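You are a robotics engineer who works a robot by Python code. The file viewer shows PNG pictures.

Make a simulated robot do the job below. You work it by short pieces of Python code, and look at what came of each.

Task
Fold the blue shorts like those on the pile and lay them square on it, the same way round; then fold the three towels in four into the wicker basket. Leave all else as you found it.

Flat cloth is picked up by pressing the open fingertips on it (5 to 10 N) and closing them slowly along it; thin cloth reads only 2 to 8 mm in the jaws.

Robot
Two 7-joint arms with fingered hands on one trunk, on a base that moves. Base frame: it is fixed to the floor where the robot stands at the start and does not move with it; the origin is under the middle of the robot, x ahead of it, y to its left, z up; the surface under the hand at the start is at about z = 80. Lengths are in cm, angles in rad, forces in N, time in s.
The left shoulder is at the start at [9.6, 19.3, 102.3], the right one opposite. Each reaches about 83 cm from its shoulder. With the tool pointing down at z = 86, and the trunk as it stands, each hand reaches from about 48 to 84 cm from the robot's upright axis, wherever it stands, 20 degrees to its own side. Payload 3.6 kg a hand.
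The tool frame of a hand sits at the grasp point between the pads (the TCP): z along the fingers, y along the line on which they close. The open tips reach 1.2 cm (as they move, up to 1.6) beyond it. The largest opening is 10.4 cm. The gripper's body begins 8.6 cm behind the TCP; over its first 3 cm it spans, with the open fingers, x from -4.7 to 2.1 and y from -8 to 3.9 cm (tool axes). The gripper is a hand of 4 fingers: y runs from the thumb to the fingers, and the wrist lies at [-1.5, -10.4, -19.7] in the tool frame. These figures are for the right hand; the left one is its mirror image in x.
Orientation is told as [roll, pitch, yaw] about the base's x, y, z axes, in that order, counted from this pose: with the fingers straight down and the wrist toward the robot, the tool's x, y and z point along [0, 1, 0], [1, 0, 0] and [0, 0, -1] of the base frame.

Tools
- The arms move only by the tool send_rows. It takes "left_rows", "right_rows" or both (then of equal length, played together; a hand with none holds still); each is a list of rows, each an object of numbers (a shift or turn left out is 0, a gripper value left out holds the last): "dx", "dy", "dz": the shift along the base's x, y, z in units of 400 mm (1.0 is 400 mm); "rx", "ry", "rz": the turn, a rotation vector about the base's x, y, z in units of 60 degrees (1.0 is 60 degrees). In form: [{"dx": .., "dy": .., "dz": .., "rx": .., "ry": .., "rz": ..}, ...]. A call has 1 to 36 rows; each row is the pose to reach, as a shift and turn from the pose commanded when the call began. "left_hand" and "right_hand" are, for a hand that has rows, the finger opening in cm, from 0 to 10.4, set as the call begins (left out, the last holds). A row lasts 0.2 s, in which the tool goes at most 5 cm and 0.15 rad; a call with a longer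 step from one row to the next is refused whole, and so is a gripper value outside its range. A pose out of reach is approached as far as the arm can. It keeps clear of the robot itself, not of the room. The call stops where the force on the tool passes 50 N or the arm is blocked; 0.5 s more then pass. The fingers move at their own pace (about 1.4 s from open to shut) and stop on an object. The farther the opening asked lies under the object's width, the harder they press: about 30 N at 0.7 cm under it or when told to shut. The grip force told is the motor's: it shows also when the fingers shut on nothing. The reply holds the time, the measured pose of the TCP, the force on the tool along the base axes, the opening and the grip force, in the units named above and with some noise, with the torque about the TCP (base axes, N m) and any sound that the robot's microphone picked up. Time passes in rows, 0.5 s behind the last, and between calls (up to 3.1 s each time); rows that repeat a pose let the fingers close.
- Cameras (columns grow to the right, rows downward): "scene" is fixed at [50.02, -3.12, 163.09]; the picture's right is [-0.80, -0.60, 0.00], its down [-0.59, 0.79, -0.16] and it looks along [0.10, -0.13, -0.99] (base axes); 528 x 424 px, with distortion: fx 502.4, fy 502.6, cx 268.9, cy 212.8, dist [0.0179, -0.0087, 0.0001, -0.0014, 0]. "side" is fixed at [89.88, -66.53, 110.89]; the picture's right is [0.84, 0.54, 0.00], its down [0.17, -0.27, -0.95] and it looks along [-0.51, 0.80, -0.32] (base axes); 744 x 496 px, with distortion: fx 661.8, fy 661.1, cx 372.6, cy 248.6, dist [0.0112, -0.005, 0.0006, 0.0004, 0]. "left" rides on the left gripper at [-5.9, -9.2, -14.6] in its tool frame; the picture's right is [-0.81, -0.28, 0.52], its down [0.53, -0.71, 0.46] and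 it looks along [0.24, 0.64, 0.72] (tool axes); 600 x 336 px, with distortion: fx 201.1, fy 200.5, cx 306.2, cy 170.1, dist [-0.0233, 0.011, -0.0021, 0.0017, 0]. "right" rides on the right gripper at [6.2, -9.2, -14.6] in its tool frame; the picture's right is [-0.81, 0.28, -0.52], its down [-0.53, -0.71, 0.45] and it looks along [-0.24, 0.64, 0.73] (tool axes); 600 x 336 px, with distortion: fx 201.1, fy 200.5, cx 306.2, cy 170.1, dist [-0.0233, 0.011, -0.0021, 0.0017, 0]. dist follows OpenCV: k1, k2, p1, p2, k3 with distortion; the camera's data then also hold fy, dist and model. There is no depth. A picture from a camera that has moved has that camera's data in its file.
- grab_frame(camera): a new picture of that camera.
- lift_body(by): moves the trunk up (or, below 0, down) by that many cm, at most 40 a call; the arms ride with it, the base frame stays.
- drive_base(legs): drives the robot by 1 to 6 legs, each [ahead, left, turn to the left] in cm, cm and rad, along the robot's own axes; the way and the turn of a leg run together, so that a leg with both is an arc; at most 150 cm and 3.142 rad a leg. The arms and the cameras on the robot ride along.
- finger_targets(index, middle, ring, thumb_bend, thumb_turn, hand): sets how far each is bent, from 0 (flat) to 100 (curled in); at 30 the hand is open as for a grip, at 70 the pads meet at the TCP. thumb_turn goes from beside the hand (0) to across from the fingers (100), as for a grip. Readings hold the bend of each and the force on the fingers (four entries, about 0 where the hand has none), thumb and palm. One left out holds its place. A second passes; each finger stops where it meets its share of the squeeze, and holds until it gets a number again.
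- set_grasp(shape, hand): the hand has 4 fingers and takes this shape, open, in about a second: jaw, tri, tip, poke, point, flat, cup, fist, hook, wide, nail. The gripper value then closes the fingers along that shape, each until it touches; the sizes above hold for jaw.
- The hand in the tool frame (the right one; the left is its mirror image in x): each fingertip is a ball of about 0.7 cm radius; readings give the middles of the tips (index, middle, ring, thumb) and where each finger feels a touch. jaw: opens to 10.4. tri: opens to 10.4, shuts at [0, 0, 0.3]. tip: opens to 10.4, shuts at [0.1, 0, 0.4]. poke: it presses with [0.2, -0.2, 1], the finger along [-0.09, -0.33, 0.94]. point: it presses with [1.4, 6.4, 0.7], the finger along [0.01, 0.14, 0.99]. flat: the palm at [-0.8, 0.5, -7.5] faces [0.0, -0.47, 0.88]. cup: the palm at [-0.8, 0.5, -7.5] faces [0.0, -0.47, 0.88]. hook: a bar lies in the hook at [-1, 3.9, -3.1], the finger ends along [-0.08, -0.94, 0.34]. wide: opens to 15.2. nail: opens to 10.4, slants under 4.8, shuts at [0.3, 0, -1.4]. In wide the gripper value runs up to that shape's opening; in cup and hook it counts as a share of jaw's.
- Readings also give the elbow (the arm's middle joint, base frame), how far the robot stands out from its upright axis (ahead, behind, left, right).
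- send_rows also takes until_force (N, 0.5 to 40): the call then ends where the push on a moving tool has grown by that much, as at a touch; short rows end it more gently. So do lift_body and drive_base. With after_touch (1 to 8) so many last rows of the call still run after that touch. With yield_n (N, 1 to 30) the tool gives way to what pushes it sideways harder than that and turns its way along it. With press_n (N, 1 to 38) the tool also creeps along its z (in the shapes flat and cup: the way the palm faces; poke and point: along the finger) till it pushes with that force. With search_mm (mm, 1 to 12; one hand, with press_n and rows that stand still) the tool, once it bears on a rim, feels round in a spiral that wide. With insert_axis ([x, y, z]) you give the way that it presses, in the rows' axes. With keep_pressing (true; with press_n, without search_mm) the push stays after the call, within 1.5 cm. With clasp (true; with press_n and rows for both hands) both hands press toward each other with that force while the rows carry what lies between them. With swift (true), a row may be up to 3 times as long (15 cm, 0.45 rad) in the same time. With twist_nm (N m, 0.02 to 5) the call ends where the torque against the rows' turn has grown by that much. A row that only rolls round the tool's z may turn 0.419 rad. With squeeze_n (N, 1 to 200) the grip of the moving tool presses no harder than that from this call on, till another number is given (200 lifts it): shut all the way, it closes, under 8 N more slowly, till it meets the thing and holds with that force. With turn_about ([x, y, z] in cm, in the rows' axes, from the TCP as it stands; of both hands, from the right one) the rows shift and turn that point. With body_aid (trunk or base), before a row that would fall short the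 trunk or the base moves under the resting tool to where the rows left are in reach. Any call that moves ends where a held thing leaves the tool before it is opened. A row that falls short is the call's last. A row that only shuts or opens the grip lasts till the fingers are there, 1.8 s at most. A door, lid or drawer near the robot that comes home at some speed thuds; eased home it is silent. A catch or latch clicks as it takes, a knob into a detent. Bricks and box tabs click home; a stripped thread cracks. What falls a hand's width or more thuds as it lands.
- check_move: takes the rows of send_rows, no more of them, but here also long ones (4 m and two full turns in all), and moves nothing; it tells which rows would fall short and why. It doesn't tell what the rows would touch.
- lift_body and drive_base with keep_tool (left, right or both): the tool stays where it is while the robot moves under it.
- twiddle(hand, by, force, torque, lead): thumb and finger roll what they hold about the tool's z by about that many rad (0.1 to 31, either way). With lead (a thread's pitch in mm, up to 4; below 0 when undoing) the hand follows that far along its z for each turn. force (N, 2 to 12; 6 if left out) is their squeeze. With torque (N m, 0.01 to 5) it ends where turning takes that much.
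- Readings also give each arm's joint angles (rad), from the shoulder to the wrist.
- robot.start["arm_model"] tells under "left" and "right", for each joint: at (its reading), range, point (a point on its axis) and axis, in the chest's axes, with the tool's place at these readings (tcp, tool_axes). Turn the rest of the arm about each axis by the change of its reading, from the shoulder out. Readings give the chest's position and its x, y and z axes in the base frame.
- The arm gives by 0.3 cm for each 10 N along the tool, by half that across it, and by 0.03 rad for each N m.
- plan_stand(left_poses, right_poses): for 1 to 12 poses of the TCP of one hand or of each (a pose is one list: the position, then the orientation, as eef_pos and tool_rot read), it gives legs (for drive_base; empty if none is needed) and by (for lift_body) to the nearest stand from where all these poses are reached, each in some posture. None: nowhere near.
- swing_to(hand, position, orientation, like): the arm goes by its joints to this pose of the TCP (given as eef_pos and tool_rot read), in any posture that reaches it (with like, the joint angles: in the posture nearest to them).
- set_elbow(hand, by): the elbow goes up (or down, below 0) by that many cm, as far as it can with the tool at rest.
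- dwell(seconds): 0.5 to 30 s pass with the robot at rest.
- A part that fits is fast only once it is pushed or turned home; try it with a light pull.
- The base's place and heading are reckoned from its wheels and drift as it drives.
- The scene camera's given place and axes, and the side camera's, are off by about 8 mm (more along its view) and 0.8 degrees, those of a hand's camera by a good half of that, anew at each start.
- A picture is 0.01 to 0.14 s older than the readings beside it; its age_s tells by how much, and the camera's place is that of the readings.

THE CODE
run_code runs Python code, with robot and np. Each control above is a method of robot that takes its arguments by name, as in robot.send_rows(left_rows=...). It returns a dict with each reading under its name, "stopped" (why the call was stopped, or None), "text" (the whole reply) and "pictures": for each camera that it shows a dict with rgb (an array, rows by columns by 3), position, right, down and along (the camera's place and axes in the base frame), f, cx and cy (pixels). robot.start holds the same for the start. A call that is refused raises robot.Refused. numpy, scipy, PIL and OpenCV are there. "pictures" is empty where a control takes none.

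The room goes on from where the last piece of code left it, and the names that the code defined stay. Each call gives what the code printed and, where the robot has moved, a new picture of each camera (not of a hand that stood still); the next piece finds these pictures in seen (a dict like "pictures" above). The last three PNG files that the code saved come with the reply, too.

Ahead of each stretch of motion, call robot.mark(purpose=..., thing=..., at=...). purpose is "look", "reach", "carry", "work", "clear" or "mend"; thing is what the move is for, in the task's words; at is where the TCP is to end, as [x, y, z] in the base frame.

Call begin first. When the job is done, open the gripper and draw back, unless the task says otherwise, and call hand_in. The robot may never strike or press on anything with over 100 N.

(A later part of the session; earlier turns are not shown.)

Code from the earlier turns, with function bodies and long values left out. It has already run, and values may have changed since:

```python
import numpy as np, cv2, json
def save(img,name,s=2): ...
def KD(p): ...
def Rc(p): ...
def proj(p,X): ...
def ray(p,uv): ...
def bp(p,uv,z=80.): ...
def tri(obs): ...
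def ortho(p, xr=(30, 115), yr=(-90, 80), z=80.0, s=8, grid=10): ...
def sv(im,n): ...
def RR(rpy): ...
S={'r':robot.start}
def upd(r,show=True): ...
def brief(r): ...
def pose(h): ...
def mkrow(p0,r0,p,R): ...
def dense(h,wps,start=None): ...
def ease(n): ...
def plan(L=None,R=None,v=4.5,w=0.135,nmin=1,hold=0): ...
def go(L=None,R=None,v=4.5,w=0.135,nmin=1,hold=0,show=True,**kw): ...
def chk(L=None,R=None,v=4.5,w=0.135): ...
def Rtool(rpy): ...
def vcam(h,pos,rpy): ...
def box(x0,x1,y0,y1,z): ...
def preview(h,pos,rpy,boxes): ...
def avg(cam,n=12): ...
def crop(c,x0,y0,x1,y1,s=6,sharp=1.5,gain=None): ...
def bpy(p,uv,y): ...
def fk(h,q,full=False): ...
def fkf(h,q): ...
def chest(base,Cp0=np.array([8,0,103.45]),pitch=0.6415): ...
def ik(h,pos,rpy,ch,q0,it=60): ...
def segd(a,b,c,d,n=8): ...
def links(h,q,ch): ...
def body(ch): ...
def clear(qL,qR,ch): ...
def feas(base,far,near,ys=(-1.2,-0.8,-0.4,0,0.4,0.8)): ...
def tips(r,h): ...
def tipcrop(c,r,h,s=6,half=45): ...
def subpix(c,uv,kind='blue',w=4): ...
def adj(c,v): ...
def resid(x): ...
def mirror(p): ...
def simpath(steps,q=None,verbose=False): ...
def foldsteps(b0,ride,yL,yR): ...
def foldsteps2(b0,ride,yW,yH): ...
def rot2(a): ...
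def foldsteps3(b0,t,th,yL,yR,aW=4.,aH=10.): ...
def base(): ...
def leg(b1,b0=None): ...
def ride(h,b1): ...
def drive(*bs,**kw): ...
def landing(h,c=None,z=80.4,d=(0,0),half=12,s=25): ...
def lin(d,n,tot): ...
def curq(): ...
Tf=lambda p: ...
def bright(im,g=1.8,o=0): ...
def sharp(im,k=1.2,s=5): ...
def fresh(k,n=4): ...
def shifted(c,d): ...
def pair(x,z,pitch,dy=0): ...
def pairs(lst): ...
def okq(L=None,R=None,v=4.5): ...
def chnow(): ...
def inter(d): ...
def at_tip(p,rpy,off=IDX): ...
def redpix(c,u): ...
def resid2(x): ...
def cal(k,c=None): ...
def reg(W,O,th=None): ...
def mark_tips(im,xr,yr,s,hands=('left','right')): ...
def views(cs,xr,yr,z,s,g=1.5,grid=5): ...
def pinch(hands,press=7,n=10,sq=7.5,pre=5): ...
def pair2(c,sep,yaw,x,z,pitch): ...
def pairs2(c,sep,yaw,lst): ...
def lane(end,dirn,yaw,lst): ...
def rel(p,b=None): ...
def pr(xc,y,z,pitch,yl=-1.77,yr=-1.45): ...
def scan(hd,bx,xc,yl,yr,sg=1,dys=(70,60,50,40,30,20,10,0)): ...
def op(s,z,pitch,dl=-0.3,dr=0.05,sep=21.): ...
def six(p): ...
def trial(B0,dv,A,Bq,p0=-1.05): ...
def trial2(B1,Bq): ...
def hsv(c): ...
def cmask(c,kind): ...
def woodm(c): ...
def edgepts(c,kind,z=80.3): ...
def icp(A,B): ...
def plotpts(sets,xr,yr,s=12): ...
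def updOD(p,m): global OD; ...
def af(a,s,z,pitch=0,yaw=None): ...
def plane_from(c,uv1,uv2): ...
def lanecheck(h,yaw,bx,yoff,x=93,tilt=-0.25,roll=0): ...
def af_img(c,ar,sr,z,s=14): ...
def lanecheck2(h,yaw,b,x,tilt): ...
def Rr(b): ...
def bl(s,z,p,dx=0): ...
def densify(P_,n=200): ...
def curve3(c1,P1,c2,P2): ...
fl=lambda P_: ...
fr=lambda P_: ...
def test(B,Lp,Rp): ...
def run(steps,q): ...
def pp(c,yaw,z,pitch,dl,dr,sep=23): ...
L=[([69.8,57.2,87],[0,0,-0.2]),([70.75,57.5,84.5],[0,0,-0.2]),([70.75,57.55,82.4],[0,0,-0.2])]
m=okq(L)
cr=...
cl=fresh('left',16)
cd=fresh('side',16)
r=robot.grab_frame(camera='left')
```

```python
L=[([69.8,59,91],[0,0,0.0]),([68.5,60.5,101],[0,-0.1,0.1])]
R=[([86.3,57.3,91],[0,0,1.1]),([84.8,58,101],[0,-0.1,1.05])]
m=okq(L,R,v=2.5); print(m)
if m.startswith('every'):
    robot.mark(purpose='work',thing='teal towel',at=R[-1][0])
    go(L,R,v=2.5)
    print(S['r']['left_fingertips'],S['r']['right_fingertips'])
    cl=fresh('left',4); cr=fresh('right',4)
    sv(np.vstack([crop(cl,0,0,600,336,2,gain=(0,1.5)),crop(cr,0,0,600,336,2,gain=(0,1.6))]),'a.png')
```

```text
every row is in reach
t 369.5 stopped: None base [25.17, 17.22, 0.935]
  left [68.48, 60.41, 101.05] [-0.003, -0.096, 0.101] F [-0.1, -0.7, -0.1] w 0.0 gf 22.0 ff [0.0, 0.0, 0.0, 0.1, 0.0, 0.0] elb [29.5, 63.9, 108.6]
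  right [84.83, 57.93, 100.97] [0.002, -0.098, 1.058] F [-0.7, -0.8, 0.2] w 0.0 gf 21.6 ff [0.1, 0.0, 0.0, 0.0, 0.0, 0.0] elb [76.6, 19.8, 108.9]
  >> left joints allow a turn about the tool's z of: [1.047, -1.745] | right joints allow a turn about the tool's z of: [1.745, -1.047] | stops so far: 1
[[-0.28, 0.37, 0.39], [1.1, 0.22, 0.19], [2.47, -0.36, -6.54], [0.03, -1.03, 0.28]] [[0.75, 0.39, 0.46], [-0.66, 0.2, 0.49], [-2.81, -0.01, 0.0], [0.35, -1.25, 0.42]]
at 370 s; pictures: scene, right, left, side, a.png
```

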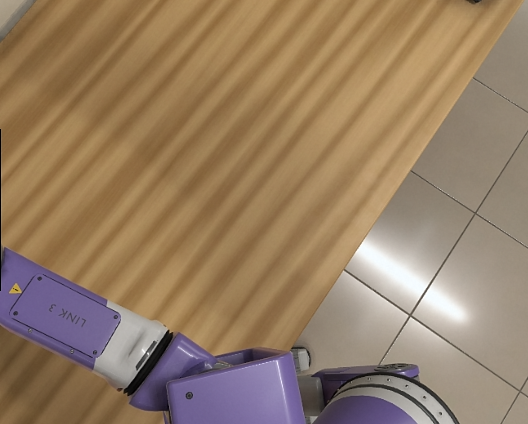

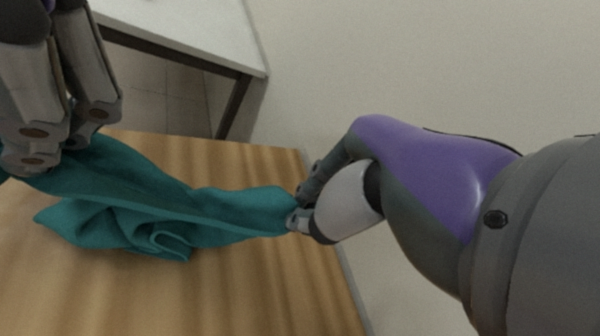

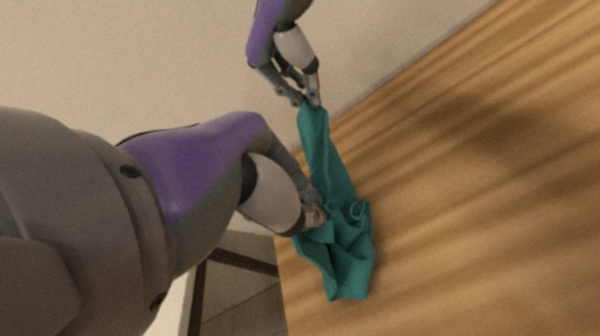

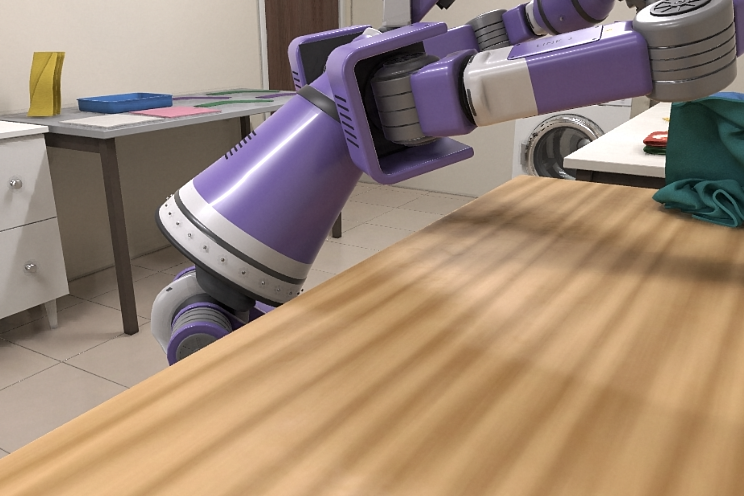

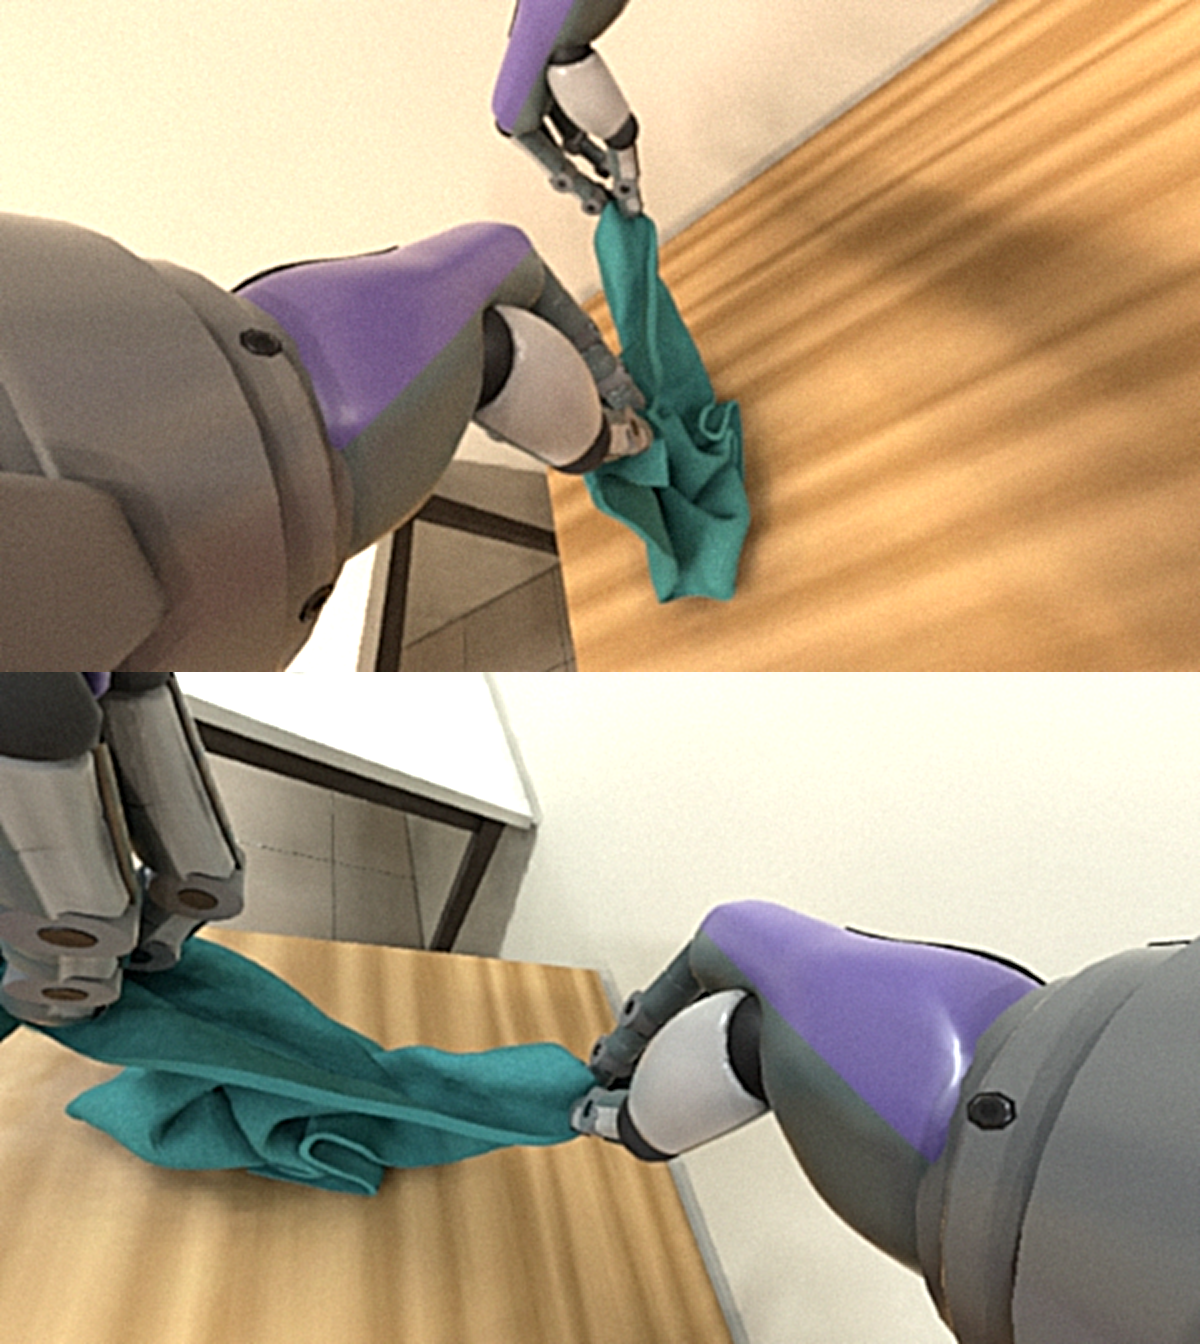

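```python
def tp_(c,yaw,z,pl,pr_,yl,yr,sep=16.7):
    n=np.array([-np.sin(yaw),np.cos(yaw)]); c=np.array(c)
    return ([*(c+n*sep/2),z],[0,pl,yl]),([*(c-n*sep/2),z],[0,pr_,yr])
W=[tp_((74.5,59),1.35,115,-0.4,-0.4,0.25,1.05),tp_((71.5,59),1.25,131,-0.8,-0.8,0.4,1.1)]
L=[w[0] for w in W]; R=[w[1] for w in W]
m=okq(L,R,v=3); print(m)
run([(base(),np.r_[w[0][0],w[0][1]],np.r_[w[1][0],w[1][1]]) for w in W],curq())
if m.startswith('every'):
    robot.mark(purpose='work',thing='teal towel',at=R[-1][0])
    go(L,R,v=3)
    print(S['r']['left_fingertips'],S['r']['right_fingertips'])
    cl=fresh('left',4); cr=fresh('right',4); cd=fresh('side',4)
    sv(np.vstack([crop(cl,0,0,600,336,2,gain=(0,1.5)),crop(cr,0,0,600,336,2,gain=(0,1.6))]),'a.png')
    sv(crop(cd,560,0,744,260,4,gain=(0,1.5)),'b.png')
```

```text
every row is in reach
[25.2 17.2  0.9] [ 66.  61. 115.] [0. 0.] [ 7.3 11.4] [[25.0, 64.0, 114.0], [76.0, 18.0, 113.0]] [ 2.6  0.4 -1.2  1.5  1.3 -1.2  0.6] [ 2.7  0.8 -1.3  1.5  1.3 -1.3  0.6]
[25.2 17.2  0.9] [ 64.  62. 131.] [0. 0.] [ 8.6 10.6] [[23.0, 62.0, 118.0], [74.0, 17.0, 116.0]] [ 2.7  0.4 -1.1  1.5  1.1 -1.1  0.7] [ 2.8  0.8 -1.2  1.5  1.2 -1.1  0.6]
t 373.1 stopped: None base [25.17, 17.22, 0.935]
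  left [63.6, 61.67, 131.01] [0.0, -0.803, 0.4] F [-0.2, -0.7, -0.2] w 0.0 gf 22.0 ff [0.0, 0.0, 0.1, 0.0, 0.1, 0.0] elb [23.6, 62.6, 117.6]
  right [79.36, 56.39, 131.02] [-0.004, -0.803, 1.094] F [1.8, -3.0, 0.5] w 0.0 gf 21.9 ff [0.0, 0.0, 0.1, 0.0, 0.0, 0.0] elb [74.8, 18.9, 114.7]
  >> left joints allow a turn about the tool's z of: [1.396, -1.745] | right joints allow a turn about the tool's z of: [1.92, -1.222] | stops so far: 1
[[-0.28, 0.37, 0.39], [1.13, 0.46, 0.3], [2.47, -0.36, -6.54], [0.09, -1.04, 0.3]] [[0.74, 0.51, 0.42], [-0.77, 0.23, 0.6], [-2.81, -0.01, 0.0], [0.37, -1.1, 0.28]]
at 374 s; pictures: scene, right, left, side, a.png, b.png
```

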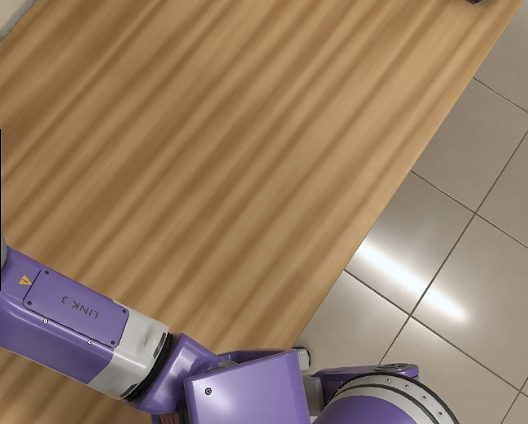

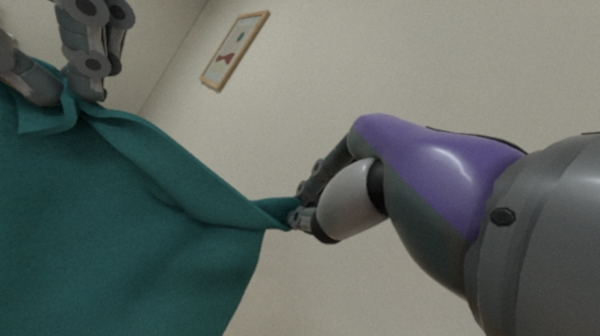

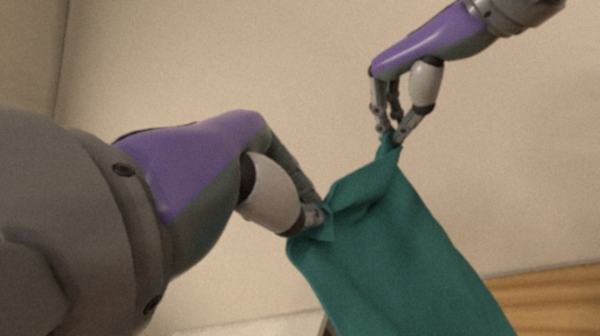

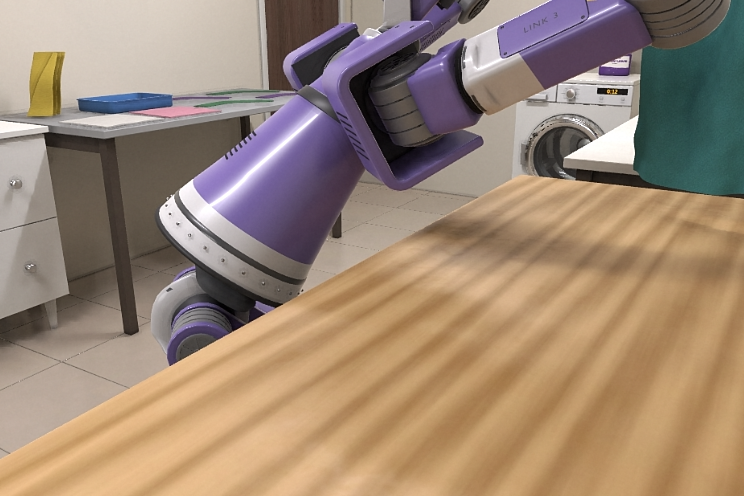

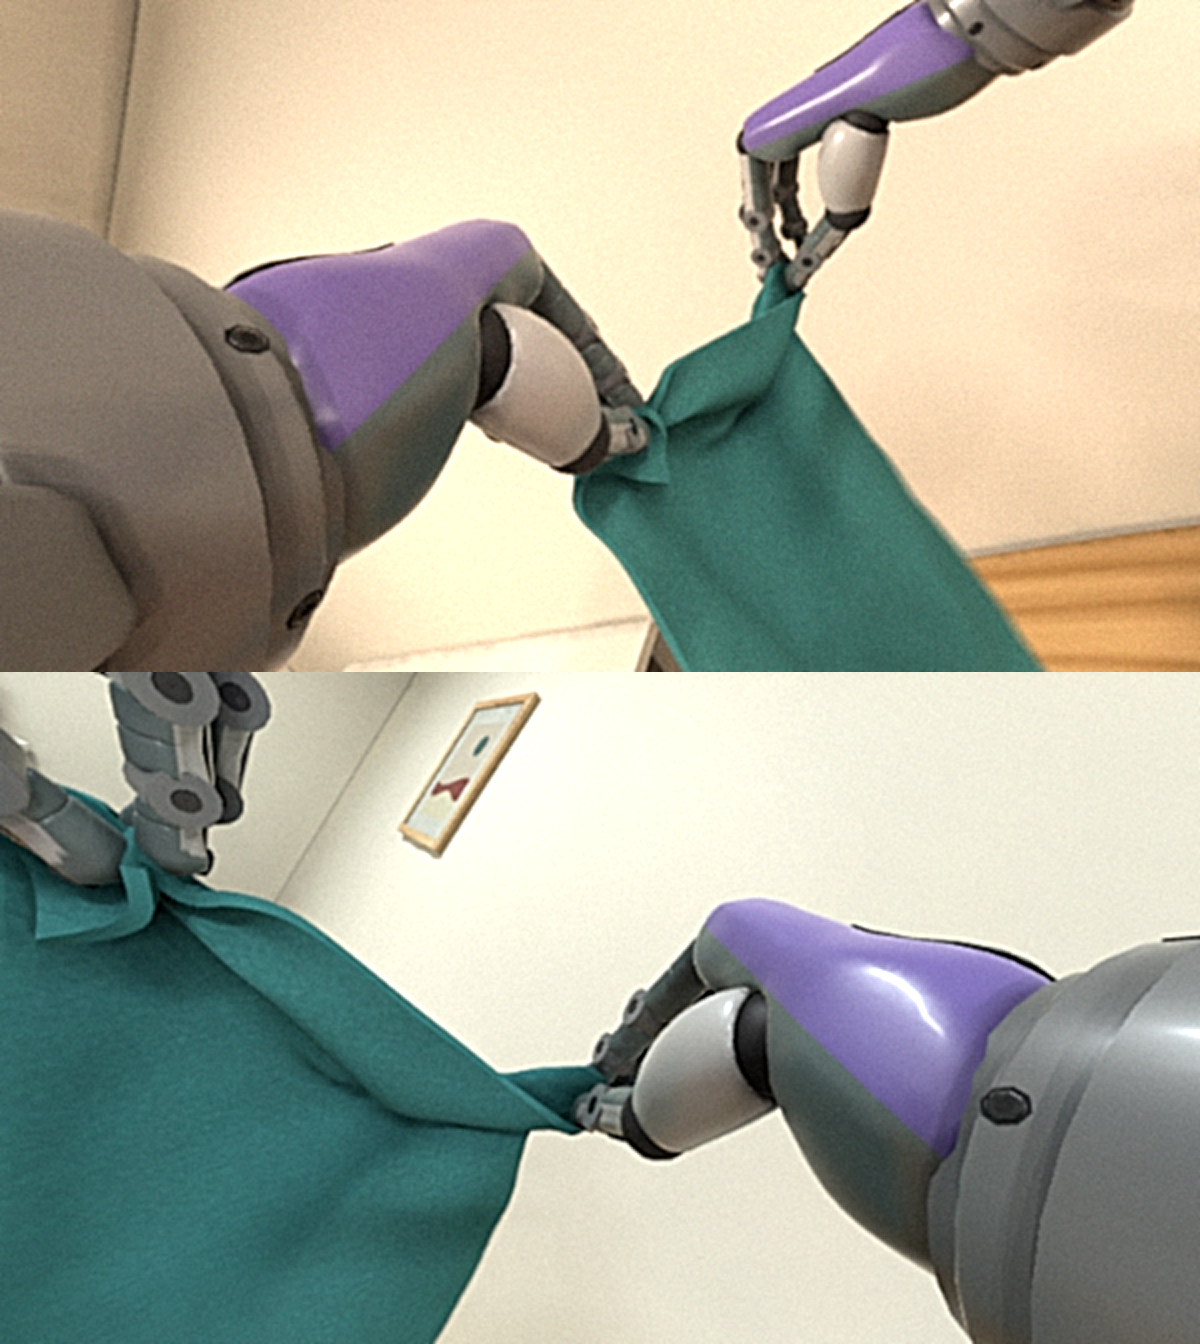

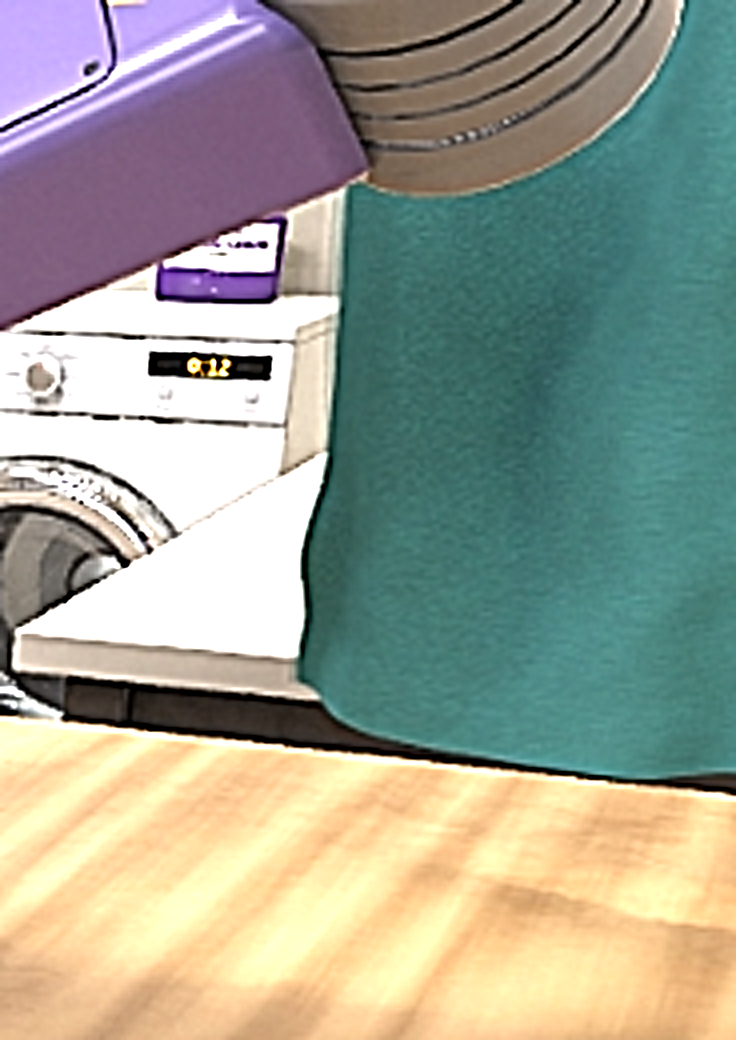

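```python
print([bpy(cd,[uv],y).round(1) for uv,y in(((635,170),66),((660,184),62),((715,194),59),((743,193),58))])
TY=1.36; uo=np.array([-np.cos(TY),-np.sin(TY)]); no=np.array([-np.sin(TY),np.cos(TY)]); c0=np.array([71.3,58.5])
def tq(s,z,pl,pr_,yl,yr,sep=16.7): return tp_(c0+uo*s,TY,z,pl,pr_,yl,yr,sep)
B2=np.array([27.5,-4,1.08]); B3=np.array([24,-23.5,1.08]); b0=base()
cur=(np.r_[pose('left')[0],pose('left')[1]],np.r_[pose('right')[0],pose('right')[1]])
A=[(0,127.3,-0.85,-0.85,0.5,1.1),(6.5,123,-0.75,-0.75,0.5,1.1),(14.5,116,-0.55,-0.55,0.45,1.05),(22,109,-0.35,-0.35,0.4,1.0)]
D=[(31.5,101,-0.25,-0.25,0.3,0.8),(40.5,93,-0.15,-0.15,0.15,0.5),(49.5,86.8,-0.05,-0.05,0.0,0.2)]
f6=lambda w:(np.r_[w[0][0],w[0][1]],np.r_[w[1][0],w[1][1]])
run([(b0,*cur),(B2,*cur)]+[(B2,*f6(tq(*a))) for a in A]+[(B3,*f6(tq(*A[-1])))]+[(B3,*f6(tq(*a))) for a in D],curq())
```

```text
[array([[59.9, 66. , 85.8]]), array([[65.6, 62. , 84.7]]), array([[75. , 59. , 84.9]]), array([[79.1, 58. , 85.9]])]
[25.2 17.2  0.9] [ 64.  62. 131.] [0. 0.] [ 8.5 10.6] [[23.0, 62.0, 118.0], [75.0, 19.0, 115.0]] [ 2.7  0.4 -1.   1.5  1.1 -1.2  0.7] [ 2.7  0.8 -1.   1.5  1.1 -1.2  0.5]
[27.5 -4.   1.1] [ 64.  62. 131.] [0.5 0. ] [8.6 6.4] [[30.0, 35.0, 120.0], [67.0, 15.0, 118.0]] [ 2.8 -0.  -0.8  0.2  1.6 -0.9 -0.5] [ 2.7  0.3 -1.1  0.7  0.9 -1.   0.4]
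[27.5 -4.   1.1] [ 63.  60. 127.] [3.5 0. ] [7.7 3.9] [[32.0, 33.0, 121.0], [71.0, 14.0, 115.0]] [ 2.8 -0.1 -0.8  0.   1.6 -0.8 -0.5] [ 2.6  0.4 -1.2  1.   0.8 -0.9  0.6]
[27.5 -4.   1.1] [ 62.  54. 123.] [8.1 0. ] [7.4 2.2] [[33.0, 31.0, 121.0], [75.0, 9.0, 112.0]] [ 2.8 -0.2 -0.9  0.   1.5 -1.  -0.4] [ 2.6  0.7 -1.2  1.4  0.8 -1.1  0.7]
[27.5 -4.   1.1] [ 60.  46. 116.] [12.3  0. ] [ 6.9 -0.1] [[34.0, 29.0, 121.0], [78.0, 4.0, 110.0]] [ 2.8 -0.2 -0.9  0.   1.4 -1.3 -0.3] [ 2.5  0.8 -1.1  1.7  1.  -1.4  0.8]
[27.5 -4.   1.1] [ 59.  39. 109.] [15.8  0. ] [ 5.8 -2.6] [[37.0, 27.0, 120.0], [79.0, -1.0, 108.0]] [ 2.8 -0.4 -0.9  0.   1.4 -1.5 -0.2] [ 2.5  1.  -1.1  2.   1.1 -1.6  0.9]
[ 24.  -23.5   1.1] [ 59.  39. 109.] [4.2 0. ] [6.5 5.4] [[30.0, 15.0, 116.0], [69.0, -5.0, 110.0]] [ 2.6 -0.1 -0.9  0.   1.4 -1.2 -0.5] [ 2.5  0.5 -1.3  1.1  0.9 -1.3  0.7]
[ 24.  -23.5   1.1] [ 57.  29. 101.] [10.7  0. ] [6.  4.6] [[33.0, 14.0, 114.0], [74.0, -11.0, 107.0]] [ 2.6 -0.2 -0.9  0.   1.4 -1.3 -0.5] [ 2.4  0.7 -1.3  1.7  0.9 -1.6  1.1]
[ 24.  -23.5   1.1] [55. 21. 93.] [15.7  0. ] [4.9 4.5] [[35.0, 13.0, 111.0], [75.0, -14.0, 104.0]] [ 2.4 -0.3 -0.9  0.   1.4 -1.5 -0.6] [ 2.3  0.8 -1.3  2.   0.9 -1.9  1.5]
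[ 24.  -23.5   1.1] [53. 12. 87.] [19.8  0. ] [5.8 6.3] [[38.0, 11.0, 106.0], [76.0, -18.0, 103.0]] [ 2.3 -0.4 -1.6  0.   2.1 -1.5 -0.7] [ 2.2  1.  -1.5  2.2  1.  -2.   2. ]
at 374 s; pictures: none, as the robot has not moved
```

```python
_ik=ik
def ik(h,pos,rpy,ch,q0,it=60):
    q,e,el=_ik(h,pos,rpy,ch,q0,it)
    if e>0.2:
        q1=np.array(q0,float); q1[3]=max(q1[3],0.9); q2,e2,el2=_ik(h,pos,rpy,ch,q1,it)
        if e2<e: return q2,e2,el2
    return q,e,el
def clear2(qL,qR,ch):
    a=links('left',qL,ch); b=links('right',qR,ch); bd=body(ch)
    return [round(min(segd(x[0],x[1],y[0],y[1])-x[2]-y[2] for x in s[1:] for y in bd),1) for s in(a,b)]
for B2,B3 in[((27.3,-2,1.08),(24,-22,1.08)),((27.3,-3,1.2),(24,-23,1.2))]:
    A=[(0,127.3,-0.85,-0.85,0.65,1.25),(6.5,123,-0.7,-0.7,0.6,1.25),(14.5,116,-0.45,-0.45,0.5,1.25),(21,110,-0.25,-0.25,0.45,1.25)]
    D=[(31,101.5,-0.2,-0.2,0.3,1.0),(40.5,93,-0.1,-0.1,0.15,0.7),(49.5,86.8,-0.0,-0.0,0.0,0.4)]
    run([(b0,*cur),(B2,*cur)]+[(B2,*f6(tq(*a))) for a in A]+[(B3,*f6(tq(*A[-1])))]+[(B3,*f6(tq(*a))) for a in D],curq())
```

```text
[25.2 17.2  0.9] [ 64.  62. 131.] [0. 0.] [ 8.5 10.6] [[23.0, 62.0, 118.0], [75.0, 19.0, 115.0]] [ 2.7  0.4 -1.   1.5  1.1 -1.2  0.7] [ 2.7  0.8 -1.   1.5  1.1 -1.2  0.5]
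[27.3 -2.   1.1] [ 64.  62. 131.] [0. 0.] [8.5 9.3] [[28.0, 39.0, 118.0], [69.0, 16.0, 117.0]] [ 2.7  0.1 -0.9  0.5  1.5 -0.9 -0.2] [ 2.7  0.4 -1.1  0.9  0.9 -1.   0.5]
[27.3 -2.   1.1] [ 63.  60. 127.] [0. 0.] [ 8.6 14. ] [[22.0, 43.0, 115.0], [73.0, 14.0, 113.0]] [ 2.6  0.3 -1.2  1.1  1.  -0.9  0.6] [ 2.6  0.5 -1.1  1.   1.  -0.9  0.4]
[27.3 -2.   1.1] [ 62.  54. 123.] [0. 0.] [ 8.6 12.5] [[20.0, 44.0, 115.0], [76.0, 9.0, 112.0]] [ 2.6  0.4 -1.2  1.4  1.1 -1.1  0.7] [ 2.5  0.7 -1.1  1.4  1.1 -1.1  0.5]
[27.3 -2.   1.1] [ 60.  46. 116.] [0. 0.] [8.7 9.3] [[19.0, 44.0, 114.0], [78.0, 4.0, 110.0]] [ 2.6  0.4 -1.2  1.6  1.2 -1.3  0.7] [ 2.5  0.9 -1.1  1.6  1.2 -1.4  0.6]
[27.3 -2.   1.1] [ 59.  40. 110.] [0. 0.] [8.4 5.4] [[20.0, 44.0, 114.0], [79.0, 0.0, 108.0]] [ 2.6  0.4 -1.2  1.8  1.4 -1.4  0.8] [ 2.5  1.  -1.1  1.8  1.4 -1.5  0.6]
[ 24.  -22.    1.1] [ 59.  40. 110.] [0. 0.] [ 8.4 14.8] [[22.0, 23.0, 112.0], [68.0, -3.0, 112.0]] [ 2.5  0.2 -1.2  0.9  1.4 -1.2  0.1] [ 2.5  0.4 -1.2  0.9  1.2 -1.3  0.3]
[ 24.  -22.    1.1] [ 57.  30. 102.] [0. 0.] [ 5.3 15.6] [[16.0, 26.0, 107.0], [74.0, -12.0, 107.0]] [ 2.4  0.4 -1.2  1.5  1.4 -1.2  0.4] [ 2.4  0.8 -1.3  1.6  1.  -1.5  0.9]
[ 24.  -22.    1.1] [55. 21. 93.] [0. 0.] [ 2.4 11.4] [[15.0, 27.0, 104.0], [76.0, -16.0, 104.0]] [ 2.2  0.5 -1.3  1.9  1.3 -1.2  0.5] [ 2.3  1.  -1.3  2.   1.  -1.7  1.3]
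[ 24.  -22.    1.1] [53. 12. 87.] [0. 0.] [1.9 7.7] [[17.0, 26.0, 102.0], [77.0, -20.0, 102.0]] [ 2.2  0.4 -1.4  2.1  1.3 -1.2  0.6] [ 2.2  1.1 -1.4  2.3  1.  -1.9  1.7]
[25.2 17.2  0.9] [ 64.  62. 131.] [0. 0.] [ 8.5 10.6] [[23.0, 62.0, 118.0], [75.0, 19.0, 115.0]] [ 2.7  0.4 -1.   1.5  1.1 -1.2  0.7] [ 2.7  0.8 -1.   1.5  1.1 -1.2  0.5]
[27.3 -3.   1.2] [ 64.  62. 131.] [2.4 0. ] [8. 1.] [[27.0, 36.0, 118.0], [71.0, 16.0, 117.0]] [ 2.8 -0.2 -0.8  0.   1.7 -0.9 -0.6] [ 2.7  0.5 -1.1  1.   0.9 -1.1  0.5]
[27.3 -3.   1.2] [ 63.  60. 127.] [0. 0.] [ 8.6 10.3] [[23.0, 39.0, 117.0], [74.0, 15.0, 113.0]] [ 2.7  0.1 -1.2  0.9  1.1 -0.7  0.5] [ 2.6  0.7 -1.1  1.1  1.  -0.9  0.4]
[27.3 -3.   1.2] [ 62.  54. 123.] [0. 0.] [ 8.6 10.6] [[19.0, 40.0, 116.0], [77.0, 10.0, 111.0]] [ 2.7  0.2 -1.2  1.2  1.2 -0.9  0.6] [ 2.6  0.9 -1.1  1.4  1.  -1.2  0.5]
[27.3 -3.   1.2] [ 60.  46. 116.] [0. 0.] [8.7 8.4] [[18.0, 41.0, 116.0], [79.0, 5.0, 109.0]] [ 2.6  0.3 -1.2  1.5  1.3 -1.1  0.7] [ 2.5  1.  -1.1  1.7  1.2 -1.4  0.6]
[27.3 -3.   1.2] [ 59.  40. 110.] [0. 0.] [8.4 5.2] [[19.0, 41.0, 116.0], [80.0, 1.0, 108.0]] [ 2.6  0.2 -1.3  1.6  1.4 -1.3  0.8] [ 2.5  1.2 -1.1  1.9  1.4 -1.5  0.6]
[ 24.  -23.    1.2] [ 59.  40. 110.] [0. 0.] [8.3 7.9] [[25.0, 18.0, 114.0], [69.0, -3.0, 111.0]] [ 2.6 -0.1 -1.2  0.5  1.6 -1.1 -0.1] [ 2.5  0.6 -1.2  1.   1.2 -1.3  0.3]
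[ 24.  -23.    1.2] [ 57.  30. 102.] [0. 0.] [ 5.3 14.1] [[16.0, 23.0, 109.0], [75.0, -11.0, 106.0]] [ 2.4  0.2 -1.3  1.4  1.5 -1.1  0.3] [ 2.4  1.  -1.3  1.7  1.  -1.5  0.9]
[ 24.  -23.    1.2] [55. 21. 93.] [0. 0.] [ 2.4 11.5] [[14.0, 24.0, 106.0], [76.0, -16.0, 104.0]] [ 2.3  0.3 -1.4  1.7  1.4 -1.1  0.4] [ 2.3  1.1 -1.3  2.1  1.  -1.7  1.3]
[ 24.  -23.    1.2] [53. 12. 87.] [0. 0.] [1.9 8.5] [[15.0, 24.0, 104.0], [77.0, -20.0, 102.0]] [ 2.2  0.3 -1.5  1.9  1.3 -1.1  0.5] [ 2.2  1.3 -1.3  2.4  1.  -1.9  1.8]
at 374 s; pictures: none, as the robot has not moved
```

```python
A=[(0.5,127.2,-0.82,-0.82,0.6,1.2),(6.5,123,-0.7,-0.7,0.6,1.25),(14.5,116,-0.45,-0.45,0.5,1.25),(21.5,109.5,-0.25,-0.25,0.45,1.25)]
W=[tq(*a) for a in A]; L=[w[0] for w in W]; R=[w[1] for w in W]
robot.mark(purpose='work',thing='teal towel',at=R[-1][0])
drive((27.2,-1.2,1.07),keep_tool='both')
m=okq(L,R,v=3); print(m)
if m.startswith('every') and S['r']['stopped'] is None:
    go(L,R,v=2.8)
cl=fresh('left',4); cr=fresh('right',4); cd=fresh('side',4)
sv(np.vstack([crop(cl,0,0,600,336,2,gain=(0,1.5)),crop(cr,0,0,600,336,2,gain=(0,1.6))]),'a.png')
sv(crop(cd,500,0,744,300,3.5,gain=(0,1.4)),'b.png')
```

```text
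t 377.9 stopped: None base [27.33, -1.77, 1.069]
  left [63.34, 61.54, 130.94] [0.01, -0.806, 0.398] F [0.1, -0.8, -0.5] w 0.0 gf 22.0 ff [0.0, 0.0, 0.1, 0.0, 0.1, 0.0] elb [26.6, 41.2, 117.2]
  right [79.17, 56.33, 130.94] [0.002, -0.799, 1.105] F [1.6, -2.7, 0.6] w 0.0 gf 21.6 ff [0.1, 0.0, 0.1, 0.0, 0.0, 0.0] elb [69.71, 15.9, 117.0]
  >> stops so far: 1
every row is in reach
t 381.7 stopped: None base [27.32, -1.77, 1.069]
  left [58.58, 39.31, 109.47] [0.0, -0.248, 0.45] F [0.5, -0.8, -0.3] w 0.0 gf 22.2 ff [0.1, 0.1, 0.1, 0.1, 0.1, 0.0] elb [21.6, 45.3, 112.2]
  right [74.91, 35.76, 109.52] [0.0, -0.253, 1.246] F [-0.1, -1.1, 0.2] w 0.0 gf 22.3 ff [0.1, 0.0, 0.0, 0.0, 0.1, 0.0] elb [79.59, 0.1, 107.7]
  >> left joints allow a turn about the tool's z of: [2.094, -0.873] | right joints allow a turn about the tool's z of: [1.396, -1.92] | stops so far: 1
at 382 s; pictures: scene, right, left, side, a.png, b.png
```

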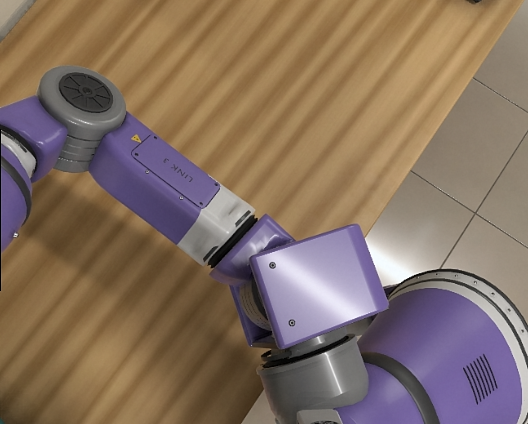

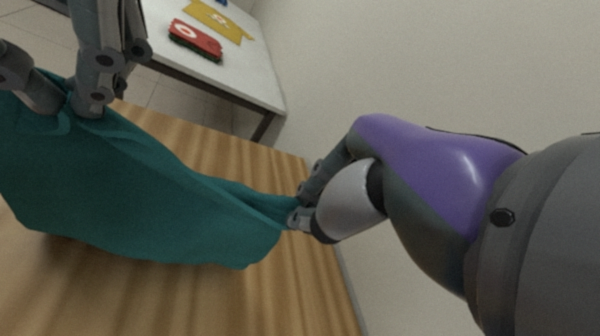

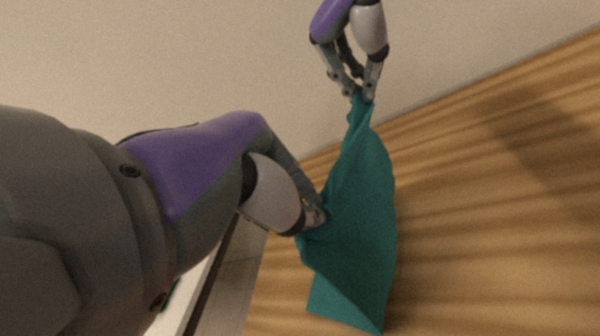

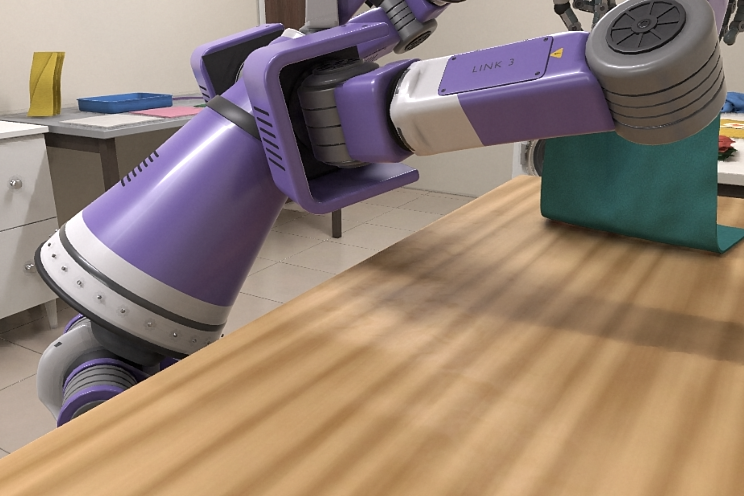

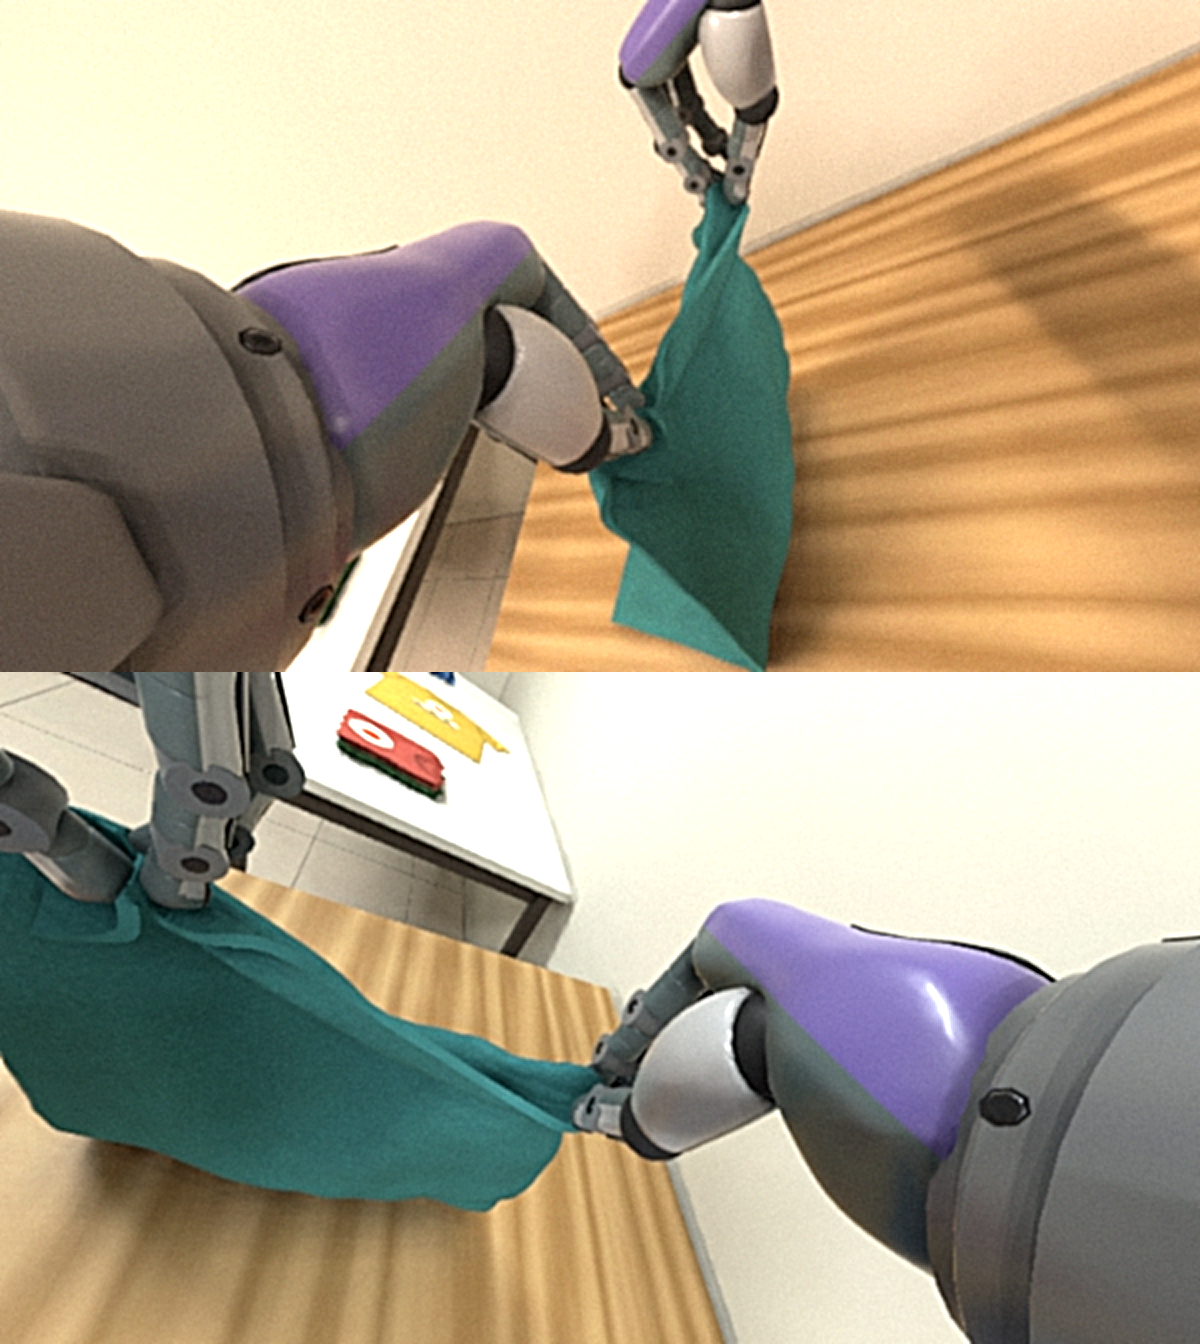

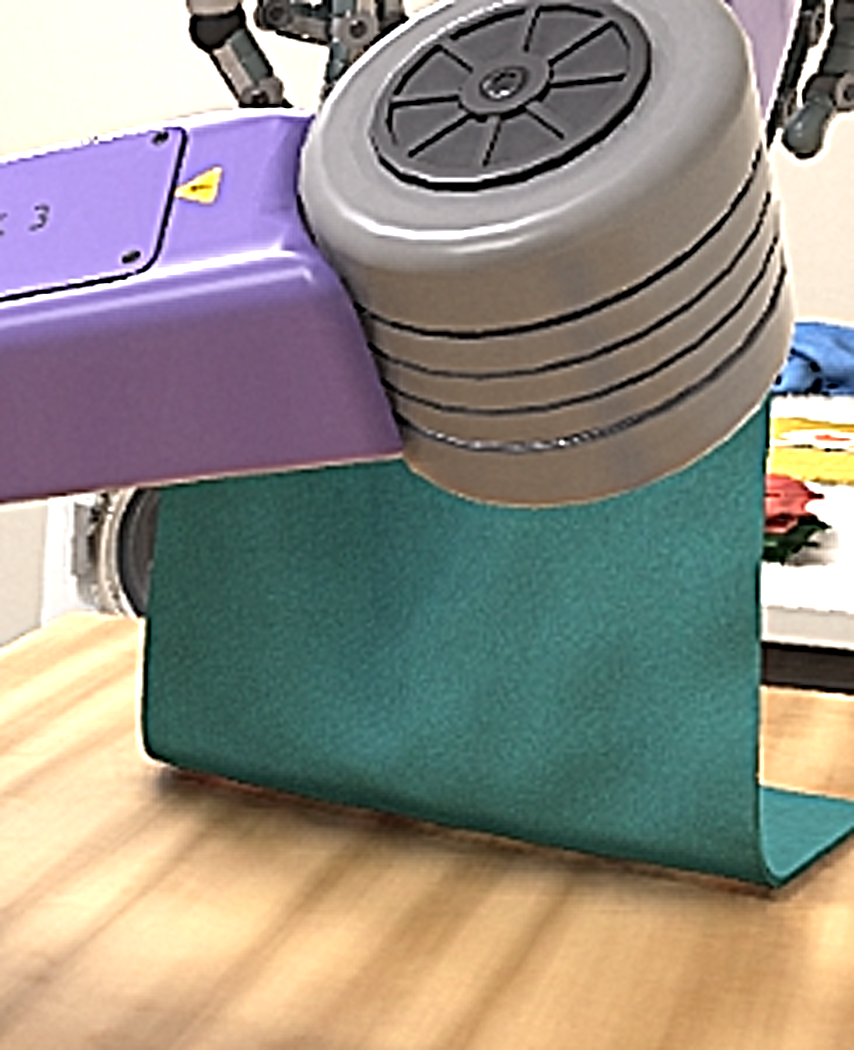

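```python
D=[(31.5,101.5,-0.2,-0.2,0.35,1.0),(41,93,-0.1,-0.1,0.2,0.7),(50.5,86.8,0,0,0.05,0.4)]
W=[tq(*a) for a in D]; L=[w[0] for w in W]; R=[w[1] for w in W]
robot.mark(purpose='work',thing='teal towel',at=R[-1][0])
drive((24,-22.5,1.07),keep_tool='both')
m=okq(L,R,v=3); print(m)
if m.startswith('every') and S['r']['stopped'] is None:
    go(L,R,v=2.8)
cl=fresh('left',6); cr=fresh('right',6); cd=fresh('side',4); cs=fresh('scene',4)
sv(np.vstack([crop(cl,0,0,600,336,2,gain=(0,1.5)),crop(cr,0,0,600,336,2,gain=(0,1.6))]),'a.png')
sv(crop(cd,400,130,744,330,4,gain=(0,1.4)),'b.png')
sv(views([cl,cr],(40,95),(-5,65),80.5,12,1.5),'c.png')
```

```text
t 386.8 stopped: None base [24.3, -22.47, 1.078]
  left [58.57, 39.14, 109.5] [0.0, -0.255, 0.454] F [0.1, -0.8, -0.2] w 0.0 gf 21.8 ff [0.1, 0.0, 0.0, 0.0, 0.1, 0.1] elb [21.9, 23.6, 110.9]
  right [74.9, 35.72, 109.47] [0.002, -0.253, 1.25] F [-0.1, -1.6, 0.1] w 0.0 gf 21.8 ff [0.0, 0.0, 0.0, 0.1, 0.0, 0.0] elb [68.7, -3.5, 110.8]
  >> stops so far: 1
every row is in reach
t 390.6 stopped: None base [24.3, -22.48, 1.078]
  left [52.55, 10.81, 86.82] [-0.003, 0.003, 0.047] F [-0.2, -0.5, 0.1] w 0.0 gf 21.7 ff [0.0, 0.0, 0.1, 0.0, 0.1, 0.0] elb [17.8, 26.0, 99.8]
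  right [68.9, 7.34, 86.84] [-0.002, -0.002, 0.4] F [-1.2, -1.1, 1.3] w 0.0 gf 22.1 ff [0.0, 0.1, 0.0, 0.1, 0.0, 0.0] elb [77.0, -20.8, 101.0]
  >> left joints allow a turn about the tool's z of: [2.793, -1.222] | right joints allow a turn about the tool's z of: [1.571, -4.538] | stops so far: 1
at 391 s; pictures: scene, right, left, side, a.png, b.png, c.png
```

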